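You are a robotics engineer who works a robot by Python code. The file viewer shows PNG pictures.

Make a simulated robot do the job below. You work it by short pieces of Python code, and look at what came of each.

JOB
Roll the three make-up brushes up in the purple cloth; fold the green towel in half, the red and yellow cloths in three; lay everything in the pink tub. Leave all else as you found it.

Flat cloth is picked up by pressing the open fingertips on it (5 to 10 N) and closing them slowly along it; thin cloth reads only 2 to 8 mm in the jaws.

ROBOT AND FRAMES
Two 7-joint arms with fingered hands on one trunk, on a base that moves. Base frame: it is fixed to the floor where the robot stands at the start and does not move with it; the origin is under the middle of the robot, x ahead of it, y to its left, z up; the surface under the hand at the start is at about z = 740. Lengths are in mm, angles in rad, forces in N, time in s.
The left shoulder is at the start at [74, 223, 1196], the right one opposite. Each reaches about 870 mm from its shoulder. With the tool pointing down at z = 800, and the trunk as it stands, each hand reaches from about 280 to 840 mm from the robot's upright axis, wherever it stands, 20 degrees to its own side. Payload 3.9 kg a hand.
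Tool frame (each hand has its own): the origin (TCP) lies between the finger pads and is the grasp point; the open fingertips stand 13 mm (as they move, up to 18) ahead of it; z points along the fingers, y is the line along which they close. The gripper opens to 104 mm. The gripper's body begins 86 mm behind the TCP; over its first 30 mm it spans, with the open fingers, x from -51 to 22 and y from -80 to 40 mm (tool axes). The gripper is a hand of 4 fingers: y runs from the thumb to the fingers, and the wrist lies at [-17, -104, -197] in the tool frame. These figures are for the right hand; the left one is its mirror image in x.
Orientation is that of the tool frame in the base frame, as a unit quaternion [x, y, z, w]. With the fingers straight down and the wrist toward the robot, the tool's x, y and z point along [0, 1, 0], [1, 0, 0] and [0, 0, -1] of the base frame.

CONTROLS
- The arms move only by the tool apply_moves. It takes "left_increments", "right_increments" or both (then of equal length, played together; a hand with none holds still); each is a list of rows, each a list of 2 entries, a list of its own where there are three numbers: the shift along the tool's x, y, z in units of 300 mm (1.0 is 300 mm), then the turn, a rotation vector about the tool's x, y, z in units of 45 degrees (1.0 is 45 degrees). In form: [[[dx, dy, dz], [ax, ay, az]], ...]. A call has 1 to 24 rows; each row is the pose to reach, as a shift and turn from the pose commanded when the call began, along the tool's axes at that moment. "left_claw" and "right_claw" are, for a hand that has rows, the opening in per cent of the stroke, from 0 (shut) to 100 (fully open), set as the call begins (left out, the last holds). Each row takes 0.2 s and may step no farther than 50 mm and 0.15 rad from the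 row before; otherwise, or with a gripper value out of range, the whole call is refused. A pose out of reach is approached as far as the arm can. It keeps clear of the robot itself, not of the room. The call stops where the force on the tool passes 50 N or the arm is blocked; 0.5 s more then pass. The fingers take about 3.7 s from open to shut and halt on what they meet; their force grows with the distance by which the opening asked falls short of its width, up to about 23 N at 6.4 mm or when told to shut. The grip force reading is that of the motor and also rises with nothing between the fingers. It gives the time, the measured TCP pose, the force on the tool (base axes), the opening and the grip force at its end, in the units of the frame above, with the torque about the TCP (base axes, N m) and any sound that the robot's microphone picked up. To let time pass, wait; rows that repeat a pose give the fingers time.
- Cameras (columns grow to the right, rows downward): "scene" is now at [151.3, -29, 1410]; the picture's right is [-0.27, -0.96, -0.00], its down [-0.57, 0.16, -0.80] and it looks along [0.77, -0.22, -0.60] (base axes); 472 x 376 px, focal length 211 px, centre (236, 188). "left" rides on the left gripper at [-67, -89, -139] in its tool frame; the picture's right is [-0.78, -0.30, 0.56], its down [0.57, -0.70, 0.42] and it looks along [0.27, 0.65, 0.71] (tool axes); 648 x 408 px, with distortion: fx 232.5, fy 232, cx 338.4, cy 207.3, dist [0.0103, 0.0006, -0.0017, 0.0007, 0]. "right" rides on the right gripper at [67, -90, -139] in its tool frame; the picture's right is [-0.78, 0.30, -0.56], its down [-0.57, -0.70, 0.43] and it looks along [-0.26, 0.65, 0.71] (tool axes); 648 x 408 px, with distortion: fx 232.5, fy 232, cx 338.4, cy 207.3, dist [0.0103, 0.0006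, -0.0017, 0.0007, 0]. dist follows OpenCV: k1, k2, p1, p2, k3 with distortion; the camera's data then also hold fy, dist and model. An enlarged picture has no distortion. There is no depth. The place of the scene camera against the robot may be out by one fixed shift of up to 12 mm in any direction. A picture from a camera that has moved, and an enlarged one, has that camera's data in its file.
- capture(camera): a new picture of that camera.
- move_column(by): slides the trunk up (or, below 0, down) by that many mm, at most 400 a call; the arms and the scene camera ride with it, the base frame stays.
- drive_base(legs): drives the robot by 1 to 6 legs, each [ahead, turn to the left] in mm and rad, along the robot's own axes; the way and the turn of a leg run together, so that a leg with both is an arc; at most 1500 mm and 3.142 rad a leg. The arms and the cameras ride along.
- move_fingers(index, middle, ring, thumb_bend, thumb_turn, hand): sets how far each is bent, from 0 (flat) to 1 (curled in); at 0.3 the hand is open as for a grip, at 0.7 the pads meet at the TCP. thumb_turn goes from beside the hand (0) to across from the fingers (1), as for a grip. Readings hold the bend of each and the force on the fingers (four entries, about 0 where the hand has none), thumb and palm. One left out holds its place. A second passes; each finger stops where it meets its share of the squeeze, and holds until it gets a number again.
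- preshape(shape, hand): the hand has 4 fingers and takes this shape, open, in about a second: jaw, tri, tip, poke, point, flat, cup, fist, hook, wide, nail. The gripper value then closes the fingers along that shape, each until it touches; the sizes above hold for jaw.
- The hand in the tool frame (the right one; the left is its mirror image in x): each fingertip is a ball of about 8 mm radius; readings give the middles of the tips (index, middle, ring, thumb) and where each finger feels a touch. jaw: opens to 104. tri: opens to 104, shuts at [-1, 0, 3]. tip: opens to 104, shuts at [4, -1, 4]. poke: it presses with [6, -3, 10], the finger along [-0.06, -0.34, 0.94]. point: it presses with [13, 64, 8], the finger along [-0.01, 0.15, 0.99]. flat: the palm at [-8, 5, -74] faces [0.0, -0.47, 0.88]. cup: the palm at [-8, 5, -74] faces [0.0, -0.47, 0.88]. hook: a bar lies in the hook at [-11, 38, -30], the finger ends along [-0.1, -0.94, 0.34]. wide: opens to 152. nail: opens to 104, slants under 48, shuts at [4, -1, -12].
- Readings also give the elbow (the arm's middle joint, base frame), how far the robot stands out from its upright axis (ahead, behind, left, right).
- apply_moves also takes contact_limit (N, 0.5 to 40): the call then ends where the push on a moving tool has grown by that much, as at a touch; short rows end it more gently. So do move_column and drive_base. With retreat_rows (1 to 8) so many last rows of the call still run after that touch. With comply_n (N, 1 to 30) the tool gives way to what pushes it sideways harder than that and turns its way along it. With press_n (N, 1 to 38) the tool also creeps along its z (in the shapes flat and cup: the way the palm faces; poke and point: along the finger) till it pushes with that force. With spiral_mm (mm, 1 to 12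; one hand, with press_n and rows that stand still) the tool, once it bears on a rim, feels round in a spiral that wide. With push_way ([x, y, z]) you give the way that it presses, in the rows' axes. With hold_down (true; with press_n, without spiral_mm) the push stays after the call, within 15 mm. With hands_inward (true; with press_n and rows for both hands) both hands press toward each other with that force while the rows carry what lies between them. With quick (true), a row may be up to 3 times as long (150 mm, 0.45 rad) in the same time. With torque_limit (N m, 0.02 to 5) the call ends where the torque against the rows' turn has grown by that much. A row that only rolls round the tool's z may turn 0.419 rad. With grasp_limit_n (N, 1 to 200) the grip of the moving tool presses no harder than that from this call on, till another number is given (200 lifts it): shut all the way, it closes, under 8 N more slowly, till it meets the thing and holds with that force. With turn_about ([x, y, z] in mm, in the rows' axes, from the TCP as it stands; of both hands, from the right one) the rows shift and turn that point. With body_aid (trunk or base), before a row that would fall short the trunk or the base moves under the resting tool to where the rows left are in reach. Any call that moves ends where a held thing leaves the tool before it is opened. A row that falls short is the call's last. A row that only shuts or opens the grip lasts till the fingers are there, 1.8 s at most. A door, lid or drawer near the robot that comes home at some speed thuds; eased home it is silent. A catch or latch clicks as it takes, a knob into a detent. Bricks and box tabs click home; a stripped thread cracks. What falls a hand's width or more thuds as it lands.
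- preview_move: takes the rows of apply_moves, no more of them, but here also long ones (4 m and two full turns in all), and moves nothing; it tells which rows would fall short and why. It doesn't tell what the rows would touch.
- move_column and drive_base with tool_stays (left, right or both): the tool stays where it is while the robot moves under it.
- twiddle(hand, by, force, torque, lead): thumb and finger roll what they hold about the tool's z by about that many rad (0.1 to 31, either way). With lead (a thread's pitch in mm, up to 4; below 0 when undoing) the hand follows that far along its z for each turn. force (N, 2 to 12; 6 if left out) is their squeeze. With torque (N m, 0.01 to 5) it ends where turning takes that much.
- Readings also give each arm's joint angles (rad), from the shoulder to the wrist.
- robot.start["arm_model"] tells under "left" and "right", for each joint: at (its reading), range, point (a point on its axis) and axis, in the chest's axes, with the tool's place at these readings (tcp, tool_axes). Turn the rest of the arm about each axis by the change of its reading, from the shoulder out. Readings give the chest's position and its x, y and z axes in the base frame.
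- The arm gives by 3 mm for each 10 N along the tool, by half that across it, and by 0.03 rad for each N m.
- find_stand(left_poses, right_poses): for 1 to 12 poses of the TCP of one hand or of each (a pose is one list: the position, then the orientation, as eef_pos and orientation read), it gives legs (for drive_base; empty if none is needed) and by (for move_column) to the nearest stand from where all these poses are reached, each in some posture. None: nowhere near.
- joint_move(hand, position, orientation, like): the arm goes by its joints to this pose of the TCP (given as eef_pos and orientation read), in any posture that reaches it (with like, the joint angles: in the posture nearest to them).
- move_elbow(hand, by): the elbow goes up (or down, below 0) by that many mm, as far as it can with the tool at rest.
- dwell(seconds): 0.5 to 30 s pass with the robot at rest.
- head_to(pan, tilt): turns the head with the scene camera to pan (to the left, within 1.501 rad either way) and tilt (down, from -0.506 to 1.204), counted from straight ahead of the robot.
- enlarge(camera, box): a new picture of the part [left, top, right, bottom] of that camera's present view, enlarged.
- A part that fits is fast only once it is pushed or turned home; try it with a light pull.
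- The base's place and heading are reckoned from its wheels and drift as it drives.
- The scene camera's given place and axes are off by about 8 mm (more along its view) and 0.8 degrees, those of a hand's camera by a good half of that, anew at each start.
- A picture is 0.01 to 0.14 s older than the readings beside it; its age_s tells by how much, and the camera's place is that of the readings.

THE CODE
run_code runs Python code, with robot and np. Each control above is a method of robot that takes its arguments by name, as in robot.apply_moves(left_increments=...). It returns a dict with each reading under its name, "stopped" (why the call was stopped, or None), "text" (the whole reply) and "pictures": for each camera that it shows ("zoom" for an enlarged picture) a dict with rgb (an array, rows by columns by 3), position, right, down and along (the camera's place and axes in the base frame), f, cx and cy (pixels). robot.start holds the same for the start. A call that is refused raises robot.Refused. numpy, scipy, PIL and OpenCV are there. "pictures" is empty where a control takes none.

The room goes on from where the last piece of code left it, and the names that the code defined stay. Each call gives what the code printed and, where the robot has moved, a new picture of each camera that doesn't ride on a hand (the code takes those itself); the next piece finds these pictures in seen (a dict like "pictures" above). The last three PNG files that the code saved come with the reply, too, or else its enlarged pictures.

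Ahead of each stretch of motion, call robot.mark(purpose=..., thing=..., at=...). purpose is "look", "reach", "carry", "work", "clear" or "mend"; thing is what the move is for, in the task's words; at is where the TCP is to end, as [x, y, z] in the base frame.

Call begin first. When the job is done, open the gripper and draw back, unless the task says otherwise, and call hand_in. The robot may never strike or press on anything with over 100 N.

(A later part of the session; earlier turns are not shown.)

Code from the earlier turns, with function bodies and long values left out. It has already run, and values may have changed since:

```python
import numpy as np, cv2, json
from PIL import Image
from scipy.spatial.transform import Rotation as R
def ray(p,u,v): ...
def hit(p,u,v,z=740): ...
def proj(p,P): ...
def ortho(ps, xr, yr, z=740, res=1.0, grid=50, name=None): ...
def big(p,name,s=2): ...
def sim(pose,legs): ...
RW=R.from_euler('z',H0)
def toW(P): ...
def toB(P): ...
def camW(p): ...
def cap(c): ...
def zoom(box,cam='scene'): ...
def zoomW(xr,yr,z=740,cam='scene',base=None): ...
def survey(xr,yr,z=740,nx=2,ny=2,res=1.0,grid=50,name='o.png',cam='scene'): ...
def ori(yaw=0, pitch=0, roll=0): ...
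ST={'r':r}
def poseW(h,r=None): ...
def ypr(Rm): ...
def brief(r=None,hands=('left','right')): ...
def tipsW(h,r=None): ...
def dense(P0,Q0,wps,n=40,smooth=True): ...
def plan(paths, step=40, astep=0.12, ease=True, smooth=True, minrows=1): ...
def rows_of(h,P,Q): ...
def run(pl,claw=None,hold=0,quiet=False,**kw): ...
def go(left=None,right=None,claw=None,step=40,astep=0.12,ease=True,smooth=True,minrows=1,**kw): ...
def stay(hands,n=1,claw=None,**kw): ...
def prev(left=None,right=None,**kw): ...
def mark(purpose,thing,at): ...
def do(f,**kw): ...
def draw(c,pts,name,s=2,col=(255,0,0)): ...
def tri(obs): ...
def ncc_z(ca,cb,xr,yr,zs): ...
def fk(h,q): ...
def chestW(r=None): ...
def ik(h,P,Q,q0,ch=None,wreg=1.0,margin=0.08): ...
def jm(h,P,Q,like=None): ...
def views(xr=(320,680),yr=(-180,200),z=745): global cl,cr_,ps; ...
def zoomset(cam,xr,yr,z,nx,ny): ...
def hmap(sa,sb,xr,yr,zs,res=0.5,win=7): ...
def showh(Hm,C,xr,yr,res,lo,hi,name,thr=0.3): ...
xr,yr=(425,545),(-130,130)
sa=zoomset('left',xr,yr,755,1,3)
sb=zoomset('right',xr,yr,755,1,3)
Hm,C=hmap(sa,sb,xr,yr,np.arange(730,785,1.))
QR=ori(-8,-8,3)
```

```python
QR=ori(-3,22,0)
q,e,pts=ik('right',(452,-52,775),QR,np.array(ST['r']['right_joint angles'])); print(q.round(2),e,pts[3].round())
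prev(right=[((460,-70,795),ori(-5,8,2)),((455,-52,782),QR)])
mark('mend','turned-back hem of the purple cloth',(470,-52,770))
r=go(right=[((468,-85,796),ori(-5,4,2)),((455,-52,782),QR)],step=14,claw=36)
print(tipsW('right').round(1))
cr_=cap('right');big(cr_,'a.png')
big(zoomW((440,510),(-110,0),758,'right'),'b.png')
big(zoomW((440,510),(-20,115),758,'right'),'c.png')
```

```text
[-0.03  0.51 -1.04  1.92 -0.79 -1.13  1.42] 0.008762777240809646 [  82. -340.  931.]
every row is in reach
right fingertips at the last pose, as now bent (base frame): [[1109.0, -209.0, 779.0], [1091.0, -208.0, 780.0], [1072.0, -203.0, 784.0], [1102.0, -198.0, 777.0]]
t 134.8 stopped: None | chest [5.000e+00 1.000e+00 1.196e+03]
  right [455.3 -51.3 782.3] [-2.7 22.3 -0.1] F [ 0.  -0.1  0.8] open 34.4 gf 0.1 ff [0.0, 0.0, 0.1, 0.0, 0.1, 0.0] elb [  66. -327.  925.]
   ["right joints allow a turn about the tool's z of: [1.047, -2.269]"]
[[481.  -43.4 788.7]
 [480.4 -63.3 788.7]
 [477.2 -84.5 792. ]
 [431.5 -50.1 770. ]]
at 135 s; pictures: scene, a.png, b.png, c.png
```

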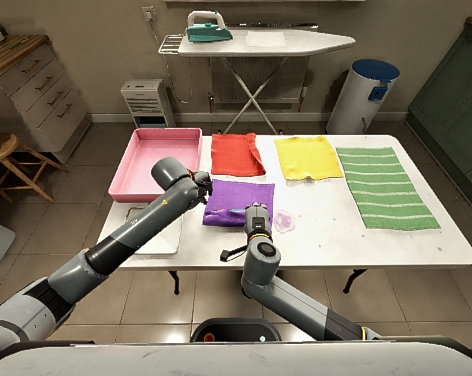

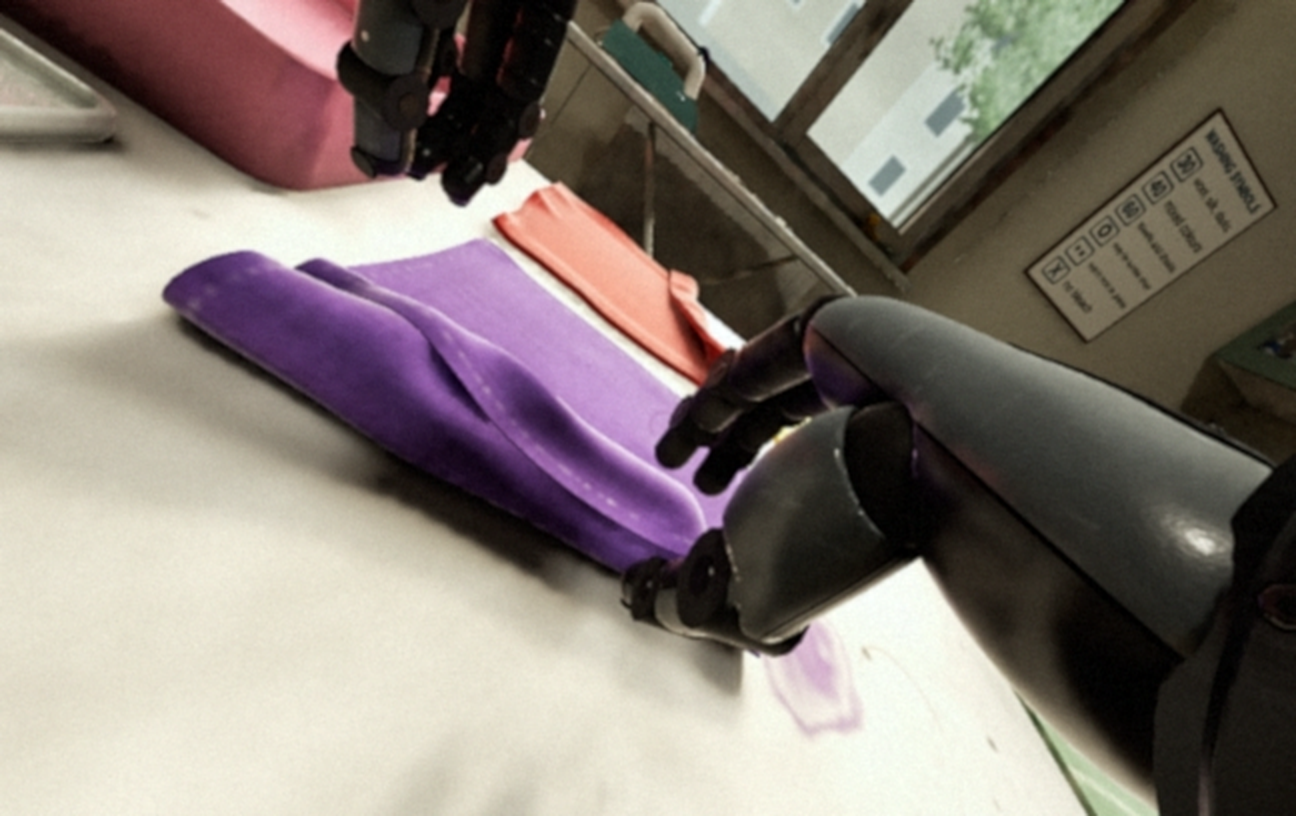

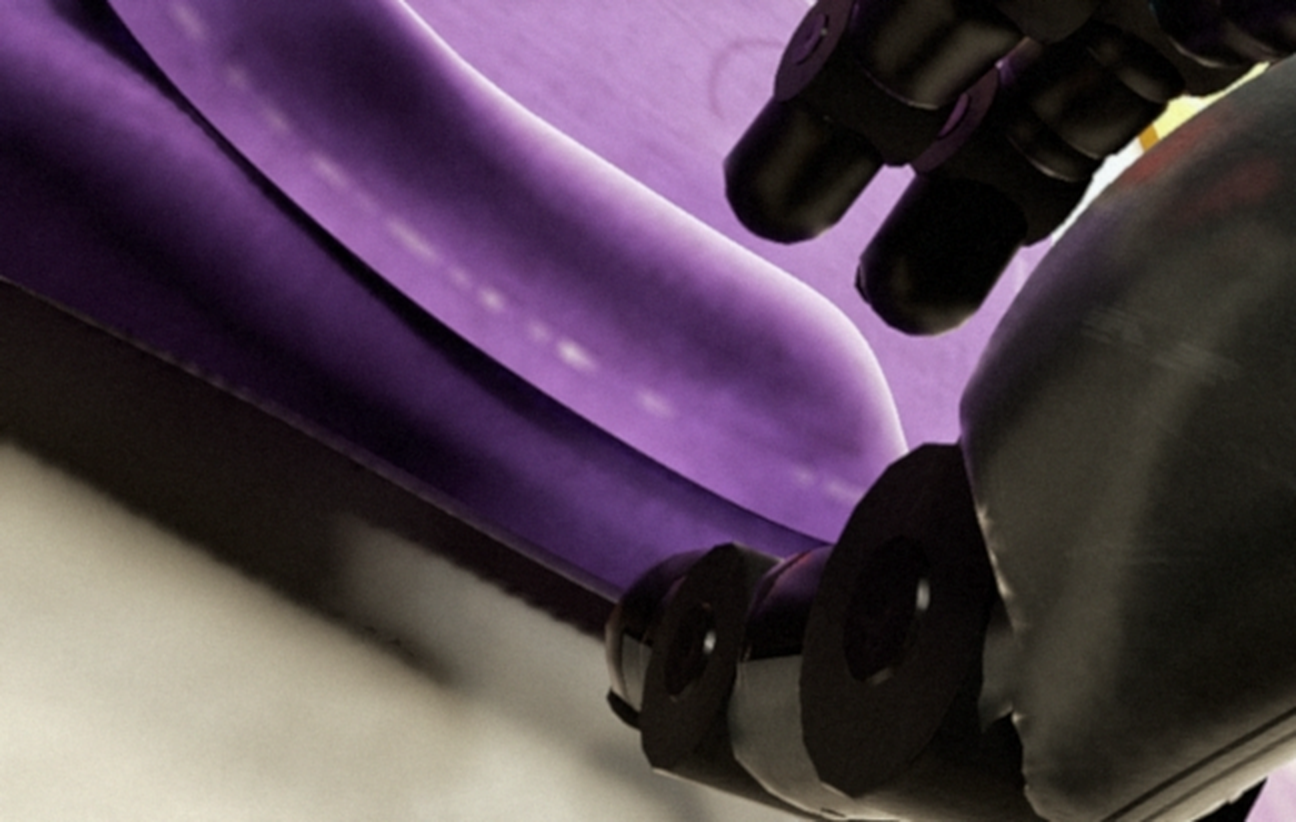

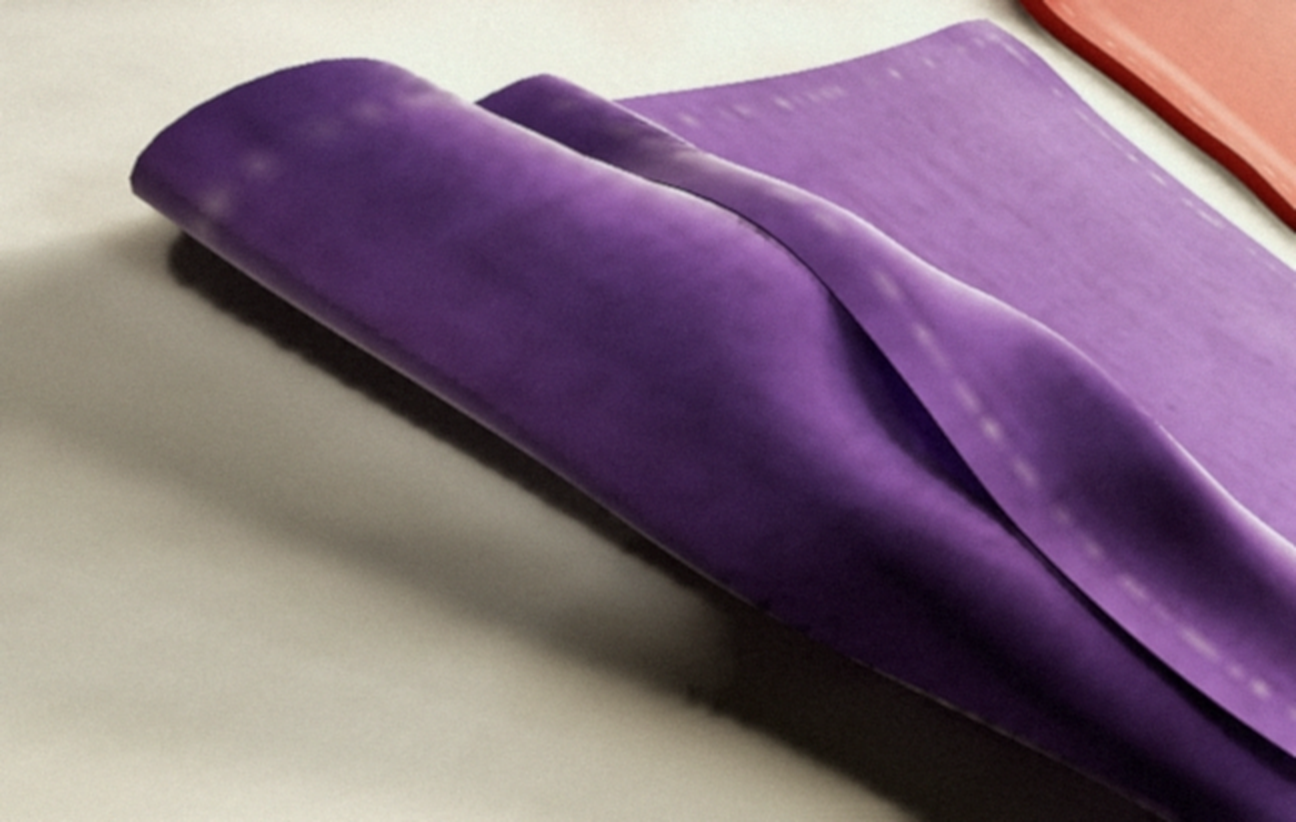

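```python
def hitX(p,u,v,X):
    d=ray(p,u,v); o=p['position']; return (o+(X-o[0])/d[0]*d).round(1)
zb=zoomW((440,510),(-110,0),758,'right')
print(cr_['position'])
for nm,uv,X in [('hem',(300,230),466),('hem',(460,362),461.5),('hem',(640,470),459.5),('hem',(800,535),460),('fold',(640,185),497),('fold',(820,298),497),('loop',(400,478),448),('stitch',(572,352),468)]:
    print(nm,hitX(zb,uv[0]/2,uv[1]/2,X))
zc=zoomW((440,510),(-20,115),758,'right')
for nm,uv,X in [('hump',(700,200),482),('hump',(370,60),482),('loop',(500,435),451),('fold',(1030,320),503)]:
    print(nm,hitX(zc,uv[0]/2,uv[1]/2,X))
sa=zoomset('left',xr,yr,755,1,3);A=ortho(sa,xr,yr,z=762,res=0.25,grid=20,name='a.png')
```

```text
[322.97569534  21.15892767 877.2       ]
hem [466.   -1.2 753.4]
hem [461.5 -24.1 752.6]
hem [459.5 -48.8 754. ]
hem [460.  -70.2 757.3]
fold [497.  -37.2 762.6]
fold [497.  -67.7 763.1]
loop [448.  -23.7 746.4]
stitch [468.  -35.6 756.8]
hump [482.   74.5 767.4]
hump [482.  113.7 758.4]
loop [451.   72.3 745.1]
fold [503.   33.8 767.3]
at 135 s; pictures: a.png
```

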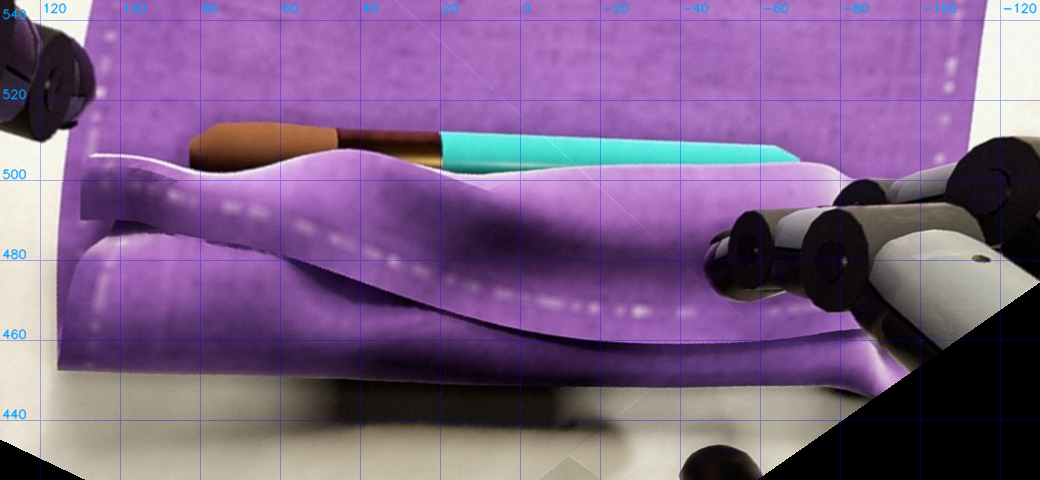

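```python
def tcp_for(h,idx,T,Q):
    return np.array(T,float)-Q.apply(np.array(ST['r'][h+'_fingertips'][idx]))
w=[(tcp_for('right',3,T,Q),Q) for T,Q in [((440,-50,754),ori(-3,24)),((451,-50,753),ori(-3,25)),((453.5,-50,761),ori(-3,24)),((460,-50,769),ori(-3,22)),((470,-50,773),ori(-3,20))]]
r=go(right=w,step=4.5)
print(tipsW('right').round(1))
sa=zoomset('left',xr,yr,755,1,3);A=ortho(sa,xr,yr,z=762,res=0.25,grid=20,name='a.png')
big(zoomW((440,520),(-110,20),758,'right'),'b.png')
```

```text
t 137.9 stopped: None | chest [5.000e+00 1.000e+00 1.196e+03]
  right [494.3 -51.9 784.3] [-3.2 19.8  0.1] F [-0.4 -0.   0.5] open 34.4 gf 0.2 ff [0.1, 0.0, 0.0, 0.0, 0.0, 0.0] elb [  95. -312.  920.]
   ["right joints allow a turn about the tool's z of: [1.047, -1.92]"]
[[520.3 -44.2 789.6]
 [519.5 -64.1 789.5]
 [516.3 -85.4 792.8]
 [470.  -50.4 773.1]]
at 138 s; pictures: scene, a.png, b.png
```

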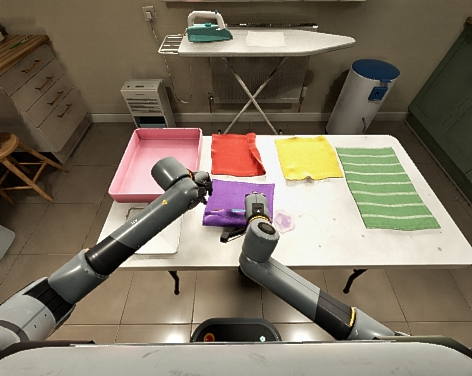

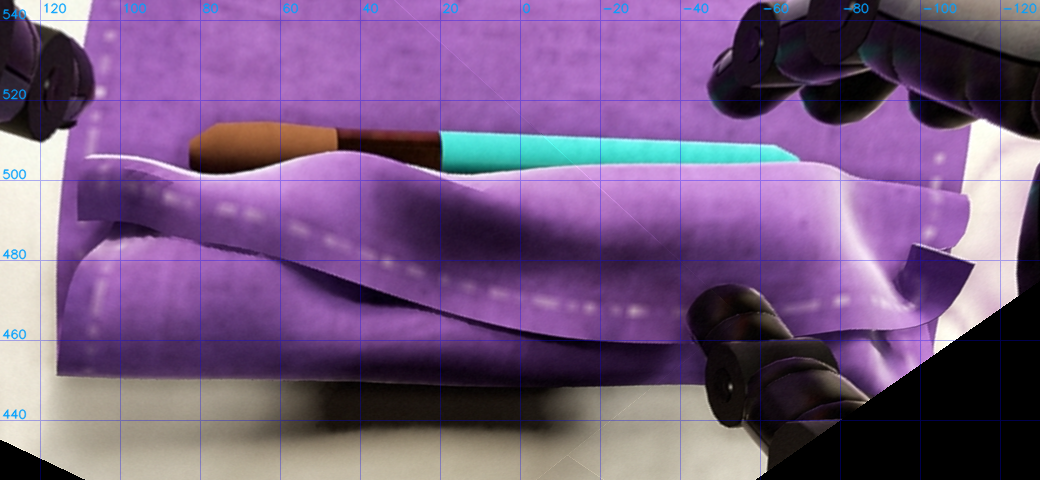

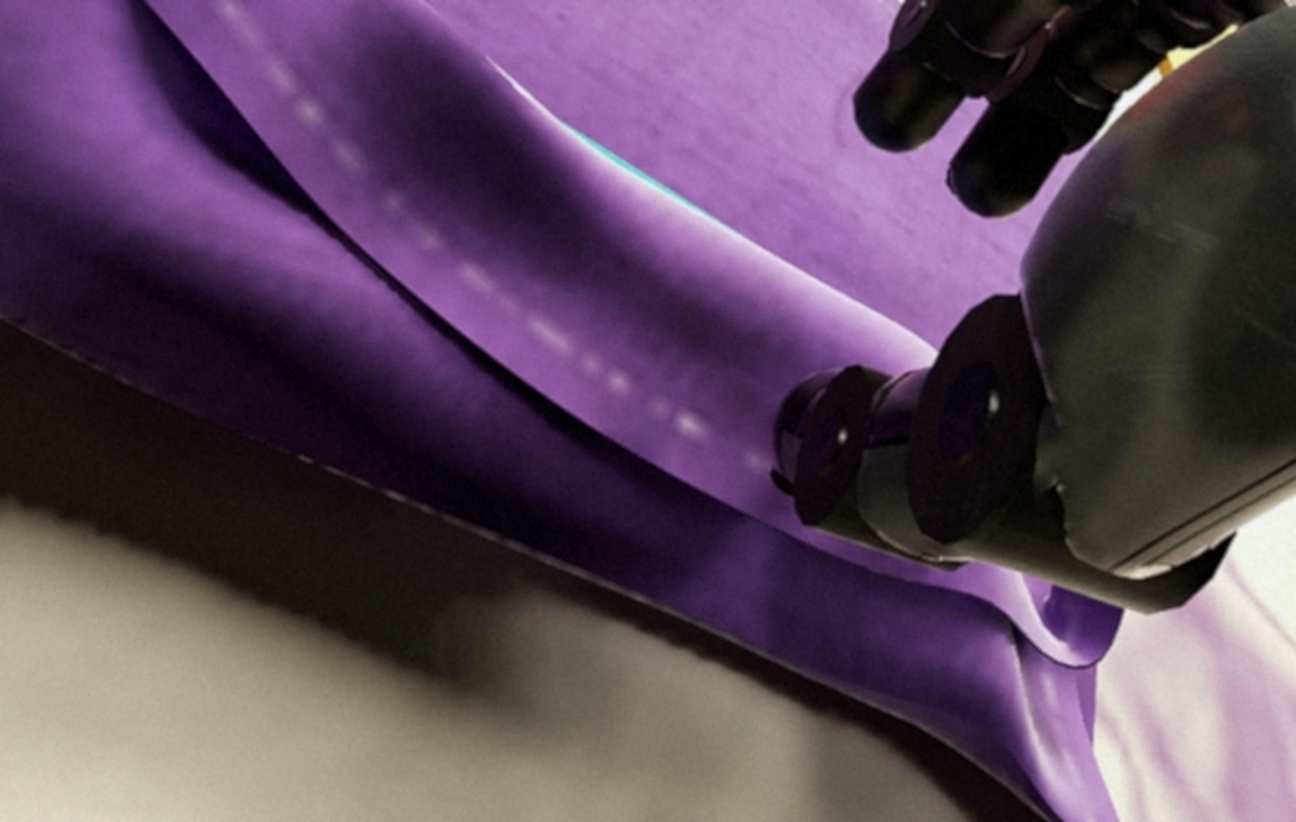

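```python
w=[(tcp_for('right',3,T,Q),Q) for T,Q in [((450,-48,768),ori(-3,24)),((444,-46,753),ori(-3,27)),((461,-46,752.5),ori(-3,28))]]
r=go(right=w,step=6)
print(tipsW('right').round(1))
sa=zoomset('left',xr,yr,755,1,3);A=ortho(sa,xr,yr,z=755,res=0.25,grid=20,name='a.png')
big(zoomW((440,520),(-110,20),758,'right'),'b.png')
```

```text
t 140.2 stopped: None | chest [5.000e+00 1.000e+00 1.196e+03]
  right [482.7 -47.4 766.5] [-3.1 27.7 -0. ] F [-0.3 -0.4  1. ] open 34.4 gf 0.1 ff [0.0, 0.0, 0.0, 0.0, 0.0, 0.0] elb [  80. -318.  922.]
   ["right joints allow a turn about the tool's z of: [1.047, -2.443]"]
[[507.7 -39.7 775.2]
 [506.9 -59.6 775.3]
 [503.3 -80.8 778.3]
 [460.1 -46.1 752.1]]
at 140 s; pictures: scene, a.png, b.png
```

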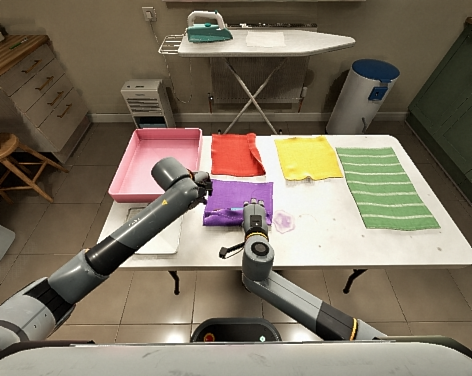

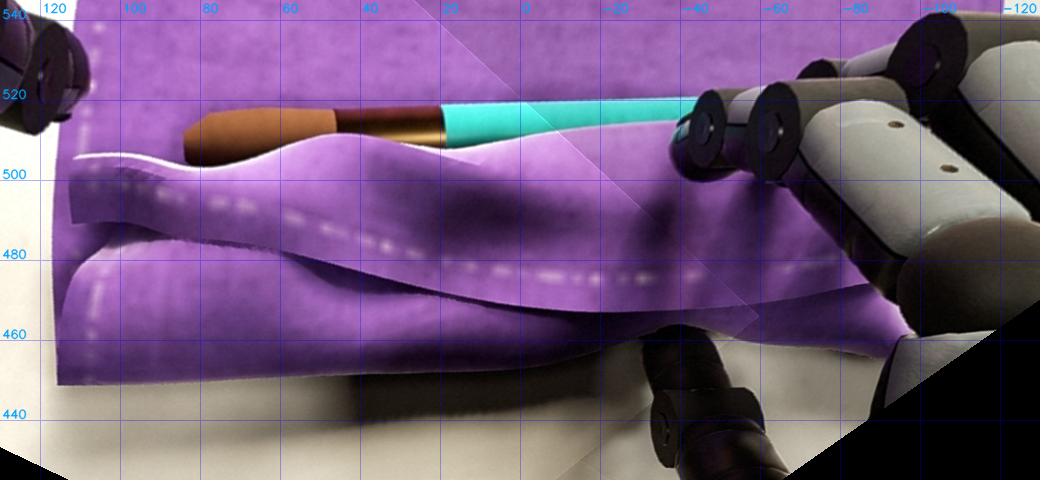

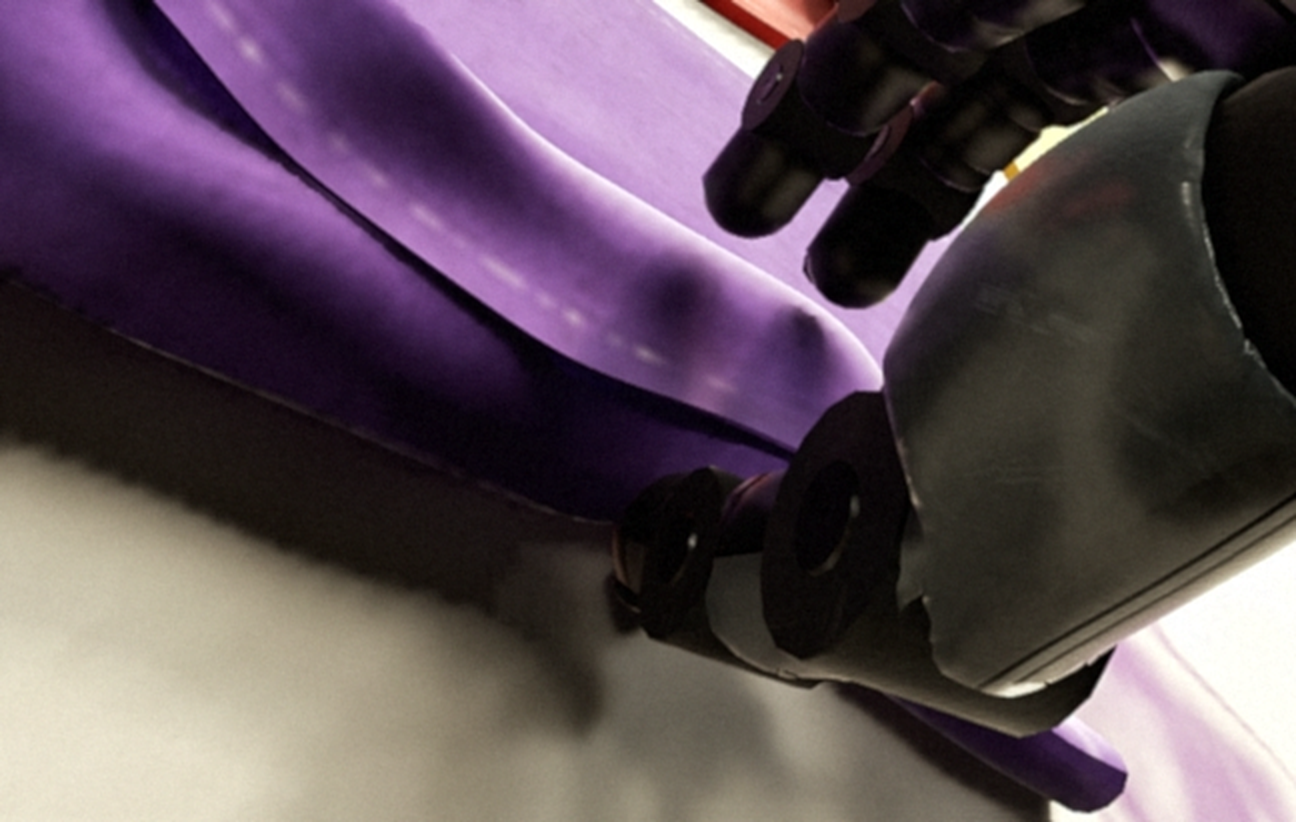

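```python
mark('mend','turned-back hem of the purple cloth',(488,-116,758))
r=go(right=[((474,-52,776),ori(-3,24)),((478,-85,792),ori(-5,8,2)),((486,-116,784),ori(-6,-4,2))],step=14,claw=22)
print(tipsW('right').round(1))
xr,yr=(430,550),(-150,130)
sa=zoomset('left',xr,yr,755,1,3);A=ortho(sa,xr,yr,z=755,res=0.25,grid=20,name='t1.png')
sb=zoomset('right',xr,yr,755,1,3);B=ortho(sb,xr,yr,z=755,res=0.25,grid=20,name='t2.png')
Image.fromarray(np.vstack([np.array(Image.open(f't{i}.png')) for i in (1,2)])).save('a.png')
zr=zoomW((450,520),(-135,-70),755,'right');big(zr,'b.png');zl=zoomW((450,520),(-135,-70),755,'left');big(zl,'c.png')
```

```text
t 142.3 stopped: None | chest [5.000e+00 1.000e+00 1.196e+03]
  right [ 486.  -115.9  784.8] [-5.8 -3.8  2.2] F [-0.2 -0.   0.7] open 22.6 gf 0.2 ff [0.0, 0.0, 0.0, 0.0, 0.1, 0.0] elb [ 115. -333.  931.]
   ["right joints allow a turn about the tool's z of: [1.222, -4.363]"]
[[ 505.5 -109.4  779.8]
 [ 503.3 -128.3  779.4]
 [ 502.7 -148.4  781.8]
 [ 465.9 -113.6  783.5]]
at 142 s; pictures: scene, a.png, b.png, c.png
```

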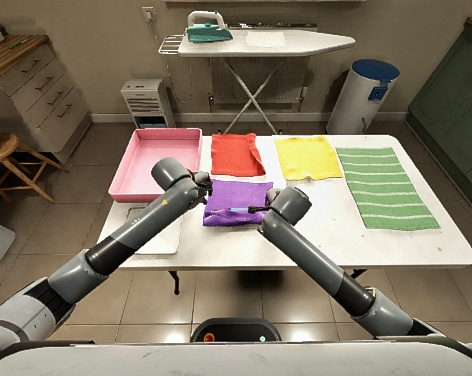

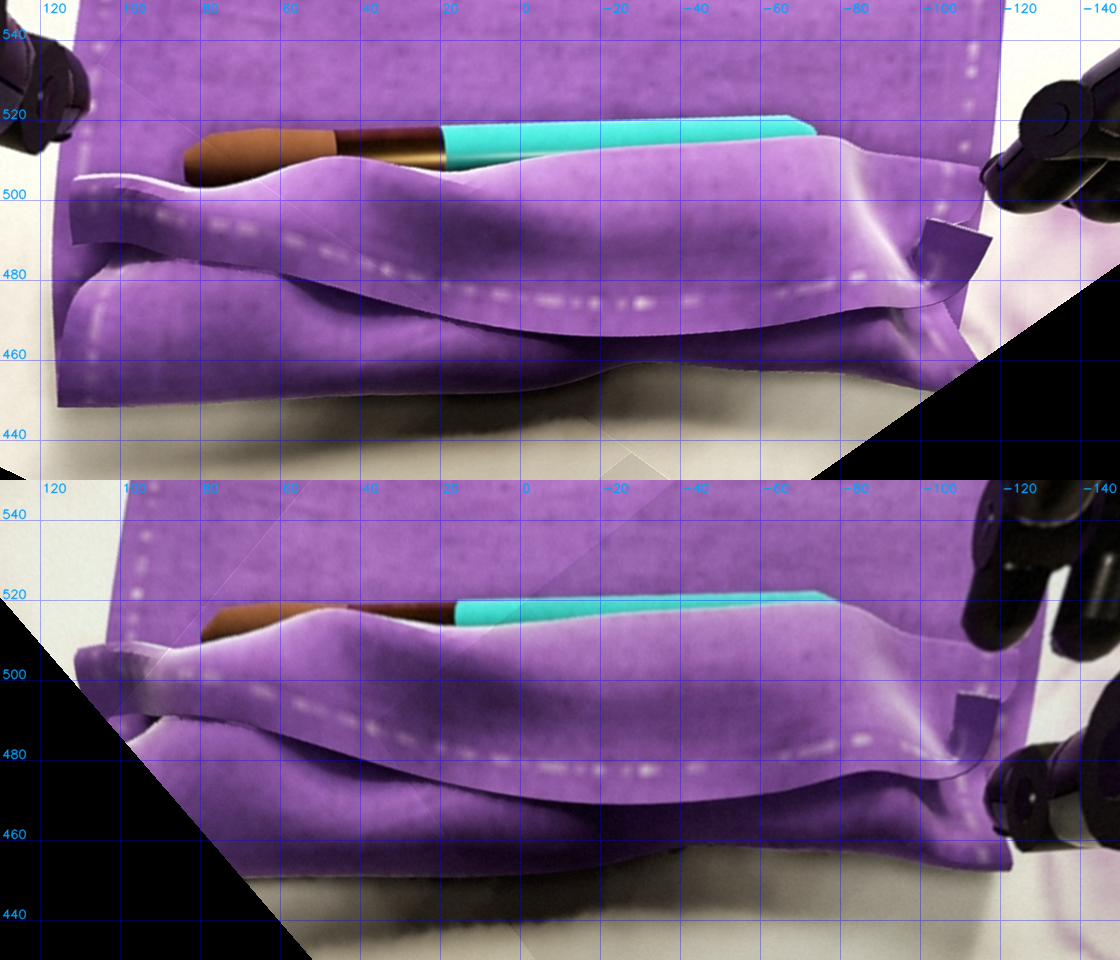

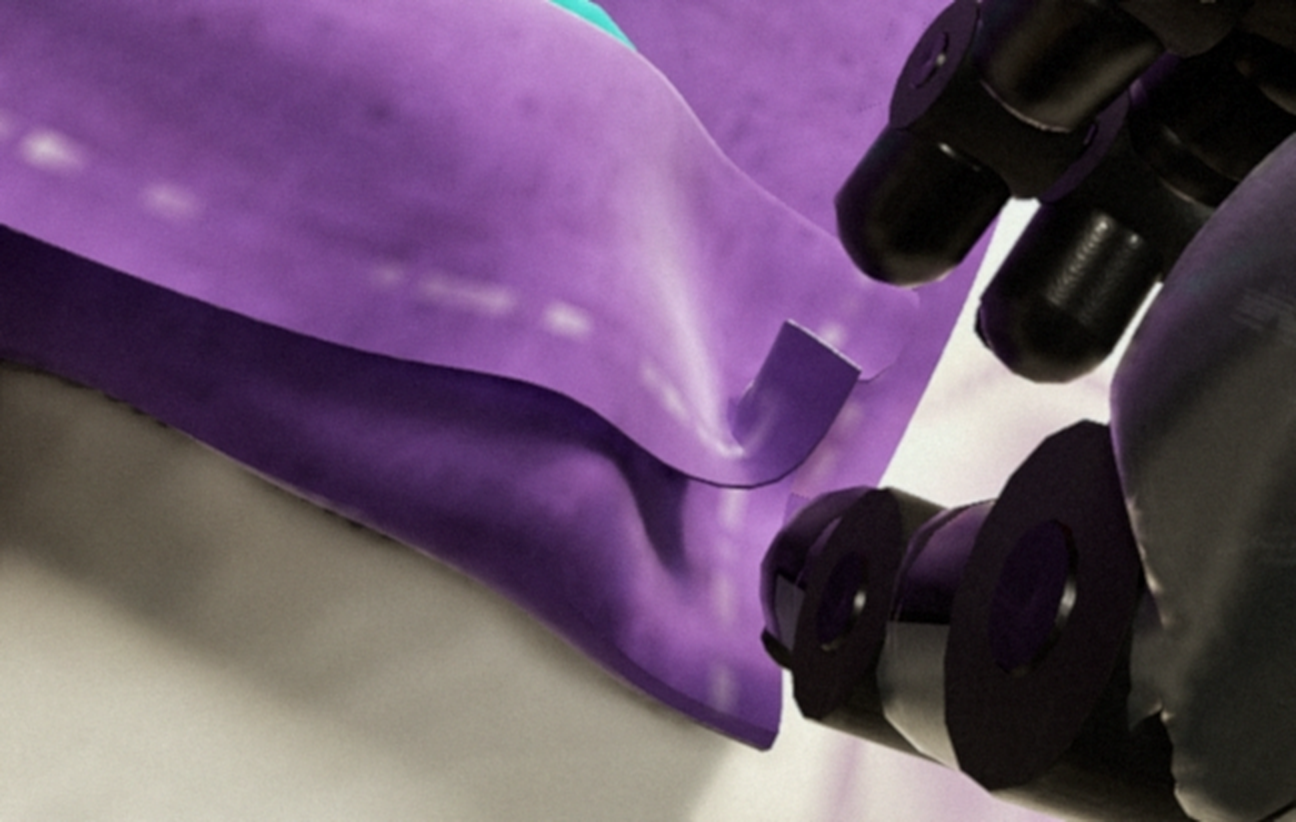

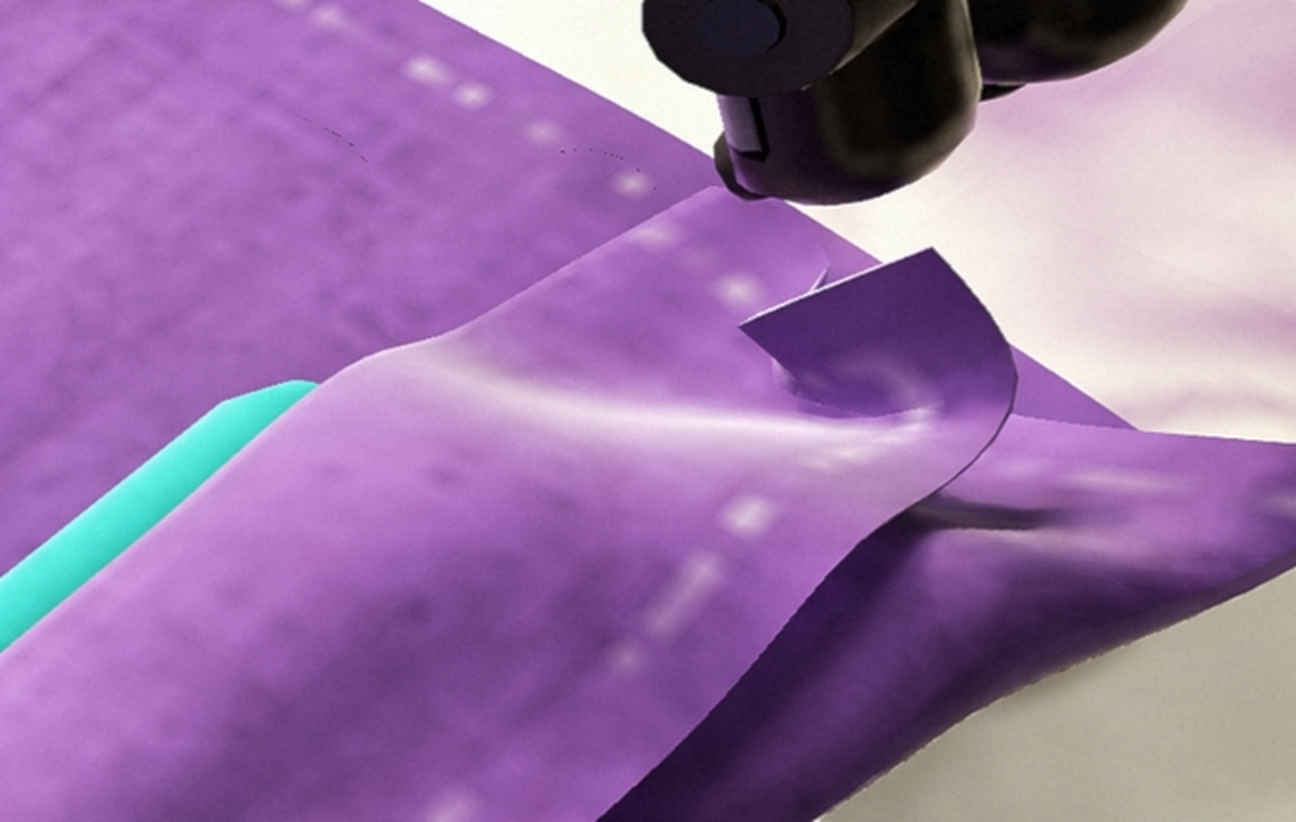

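```python
for nm,a,b in [('corner',(860,371),(932,248)),('v2',(789,320),(739,326)),('root',(735,455),(930,412)),('stitch',(570,320),(748,517)),('foldend',(917,295),(718,187))]:
    X,e=tri([(zr,np.array(a)/2),(zl,np.array(b)/2)]); print(nm,X.round(1),e)
print('index in right',proj(zr,tipsW('right')[0])*2,'left',proj(zl,tipsW('right')[0])*2)
X,e=tri([(zr,np.array((905,215))/2),(zl,np.array((850,85))/2)]); print('index',X.round(1),tipsW('right')[0].round(1))
```

```text
corner [ 491.8 -117.4  758. ] [array([-8. ,  5.5]), array([ -1.2, -11.1])]
v2 [ 498.9 -111.2  746. ] [array([-8.6,  5.9]), array([ -1.5, -11.5])]
root [ 481.  -110.6  746.7] [array([-6.5,  4.9]), array([-2. , -8.7])]
stitch [482.2 -84.1 757.4] [array([-8.8,  6.3]), array([ -2.8, -10.9])]
foldend [ 512.6 -128.4  741.9] [array([-7.3,  4.8]), array([ -0.6, -10.2])]
index in right [910.7933312  189.92717779] left [827.62376939  56.32199284]
index [ 503.1 -110.2  777.5] [ 505.5 -109.4  779.8]
at 142 s; pictures: none, as the robot has not moved
```

```python
QR=ori(78,7,0)
prev(right=[((491,-114,775),QR),((491,-114,758),QR),((560,-116,765),ori(60,0,0))])
r=go(right=[((490,-115,782),ori(40,3,0)),((491,-114,772),QR),((491,-114,758),QR)],step=7,astep=0.13,claw=24)
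print(tipsW('right').round(1))
big(zoomW((450,530),(-145,-70),755,'right'),'b.png');big(zoomW((450,530),(-145,-70),755,'left'),'c.png')
```

```text
every row is in reach
right fingertips at the last pose, as now bent (base frame): [[1046.0, -307.0, 761.0], [1034.0, -322.0, 761.0], [1022.0, -338.0, 765.0], [1010.0, -290.0, 762.0]]
t 145.6 stopped: None | chest [3.000e+00 1.000e+00 1.197e+03]
  right [ 492.5 -112.8  765.2] [77.8  7.6 -0.4] F [ 0.2 -0.7 14.2] open 24.5 gf 0.1 ff [5.8, 0.0, 0.1, 0.0, 0.0, 0.1] elb [ 203. -436. 1044.]
   ["right joints allow a turn about the tool's z of: [2.618, -2.967]"]
[[ 488.6  -92.2  763.6]
 [ 507.6  -95.3  764.6]
 [ 527.4 -100.5  767.6]
 [ 488.  -133.1  759.8]]
at 146 s; pictures: scene, b.png, c.png
```

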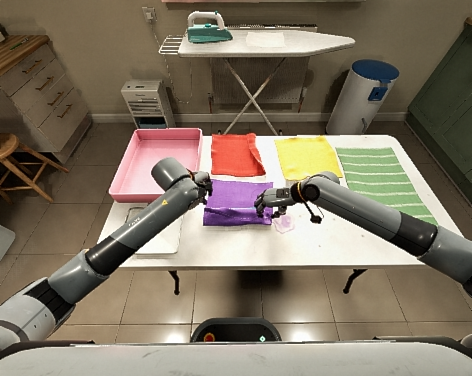

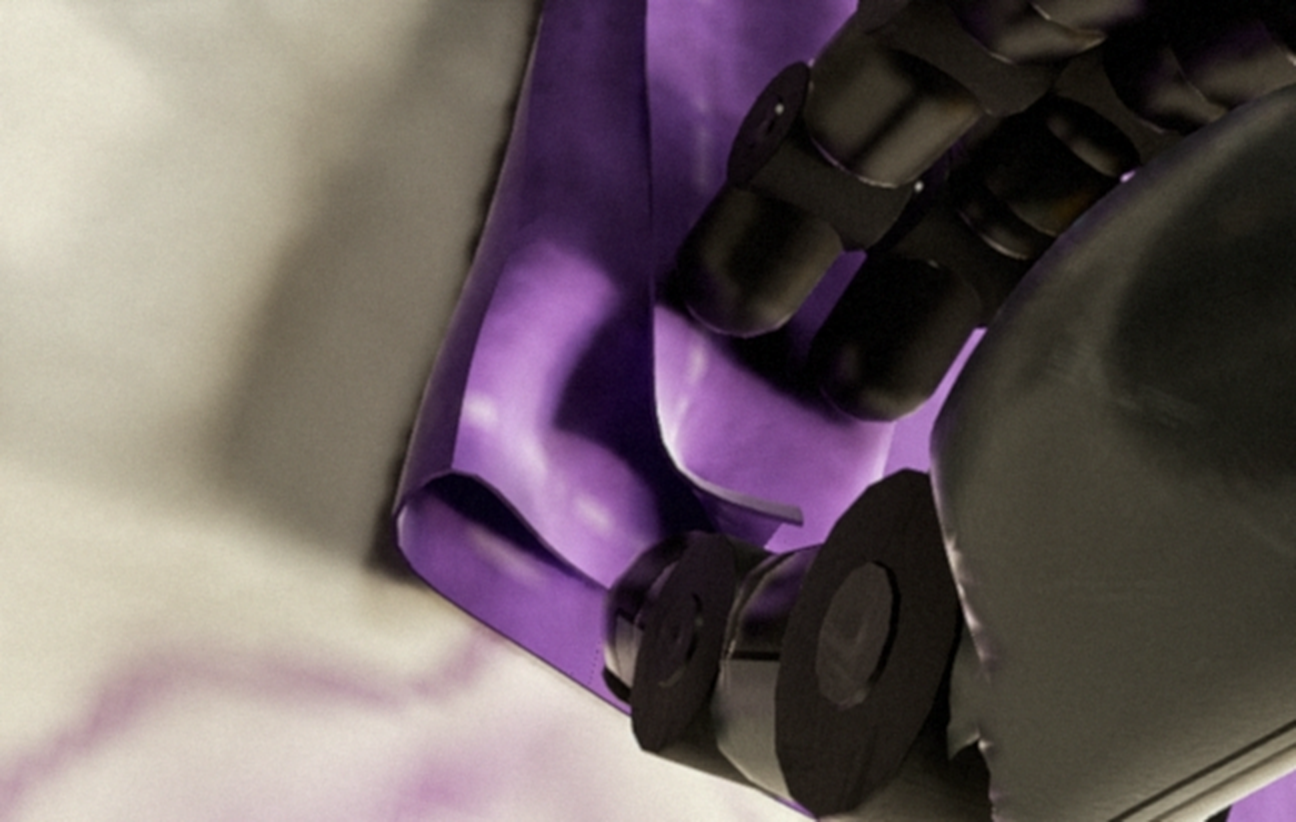

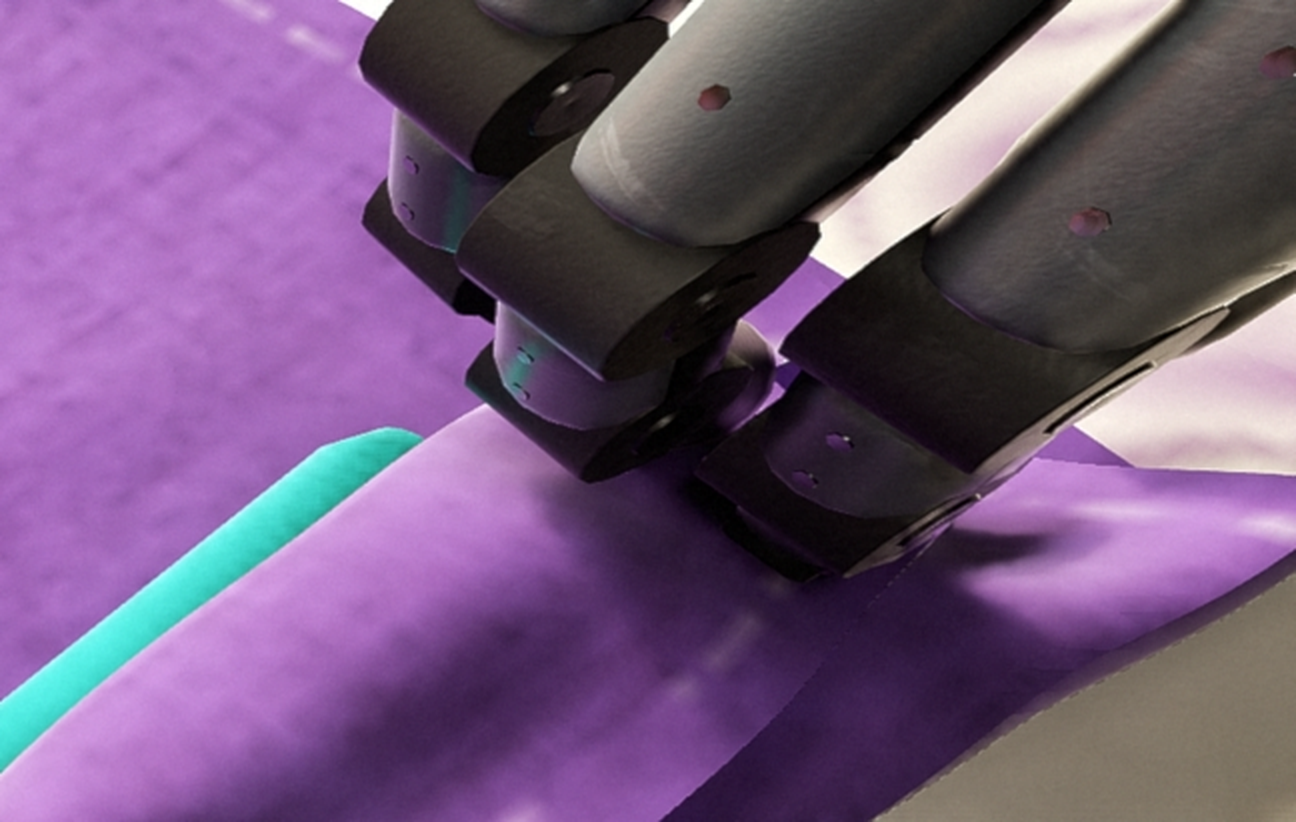

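```python
CMD={'right':(np.array([491,-114,758.]),QR),'left':None}
def cmdW(h): return CMD[h] if CMD.get(h) is not None else poseW(h)
def rows_of(h,P,Q):
    P0,Q0=cmdW(h)
    return [[list(map(float,Q0.inv().apply(P[i]-P0)/300)),list(map(float,(Q0.inv()*Q[i]).as_rotvec()/(np.pi/4)))] for i in range(len(P))]
def guess_cmd(h):
    P,Q=poseW(h); F=RW.inv().apply(ST['r'][h+'_ft_force']); f=Q.inv().apply(F)
    return (P-Q.apply(f*np.array([.15,.15,.3])),Q) if np.linalg.norm(F)>2 else None
def run(pl,claw=None,hold=0,quiet=False,**kw):
    pl={h:(np.vstack([P]+[P[-1:]]*hold),R.concatenate([Q]+[Q[-1:]]*hold)) for h,(P,Q) in pl.items()}
    n=len(next(iter(pl.values()))[0]); nc=int(np.ceil(n/24)); cuts=np.linspace(0,n,nc+1).round().astype(int)
    for a,b in zip(cuts[:-1],cuts[1:]):
        args=dict(kw)
        for h,(P,Q) in pl.items():
            args[h+'_increments']=rows_of(h,P[a:b],Q[a:b])
            c=claw.get(h) if isinstance(claw,dict) else claw
            if c is not None and a==0: args[h+'_claw']=float(np.clip(c/1.04,0,100))
        r=robot.apply_moves(**args); ST['r']=r
        for h,(P,Q) in pl.items():
            F=np.linalg.norm(r[h+'_ft_force'])
            if r['stopped'] or 'press_n' in kw or 'comply_n' in kw or 'short' in r['text']: CMD[h]=guess_cmd(h)
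            elif F>2: CMD[h]=(P[b-1],Q[b-1])
            else: CMD[h]=None
        if r['stopped']: break
    if not quiet: brief(r,tuple(pl))
    return r
def stay(hands,n=1,claw=None,**kw):
    args=dict(kw)
    for h in hands:
        args[h+'_increments']=[[[0,0,0],[0,0,0]]]*n
        c=claw.get(h) if isinstance(claw,dict) else claw
        if c is not None: args[h+'_claw']=float(np.clip(c/1.04,0,100))
    r=robot.apply_moves(**args); ST['r']=r
    for h in hands:
        if 'press_n' in kw or r['stopped']: CMD[h]=guess_cmd(h)
    brief(r,hands); return r
_brief=brief
def brief(r=None,hands=('left','right')):
    r=r or ST['r']
    print('t',r['t'],'stopped:',r['stopped'],'| chest z',r['chest position'][2])
    for h in hands:
        P,Q=poseW(h,r)
        print(' ',h,P.round(1),ypr(Q),'F',RW.inv().apply(r[h+'_ft_force']).round(1),'open',r[h+'_opening'],'gf',r[h+'_grasp_force'],'ff',r[h+'_finger forces'],'elb',toW(r[h+'_elbow']).round())
    ex=[l for l in r['text'].split('\n') if not any(l.startswith(k) for k in ('t:','left_','right_','trunk travel','robot x','stands out','chest ','head pan','at ','left joints allow','right joints allow','stopped in row'))]
    if ex: print('  ',ex)
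r=go(right=[((492,-114,763),QR),((492,-114,760),QR)],step=2,ease=False,claw=0,hold=4,grasp_limit_n=15)
print(tipsW('right').round(1))
big(zoomW((450,530),(-145,-70),755,'right'),'c.png')
r=go(right=[((497,-114,778),QR)],step=5)
big(zoomW((450,550),(-145,-30),760,'right'),'b.png')
sa=zoomset('left',xr,yr,755,1,3);A=ortho(sa,xr,yr,z=755,res=0.25,grid=20,name='a.png')
```

```text
t 147.6 stopped: None | chest z 1196.3
  right [ 493.6 -111.2  766.9] [77.7  7.6 -0.4] F [ 0.2  0.8 13. ] open 0.0 gf 10.7 ff [10.2, 0.0, 0.1, 0.0, 0.0, 0.0] elb [ 204. -436. 1044.]
[[ 487.  -105.5  763.7]
 [ 504.6 -111.4  762.2]
 [ 521.8 -117.1  766. ]
 [ 492.2 -117.5  761.2]]
t 149.7 stopped: None | chest z 1196.2
  right [ 497.4 -114.3  777.8] [77.9  7.  -0.2] F [ 0.3 -0.4  0.5] open 0.0 gf 3.8 ff [0.1, 0.0, 0.0, 0.1, 0.0, 0.0] elb [ 207. -438. 1049.]
at 151 s; pictures: scene, c.png, b.png, a.png
```

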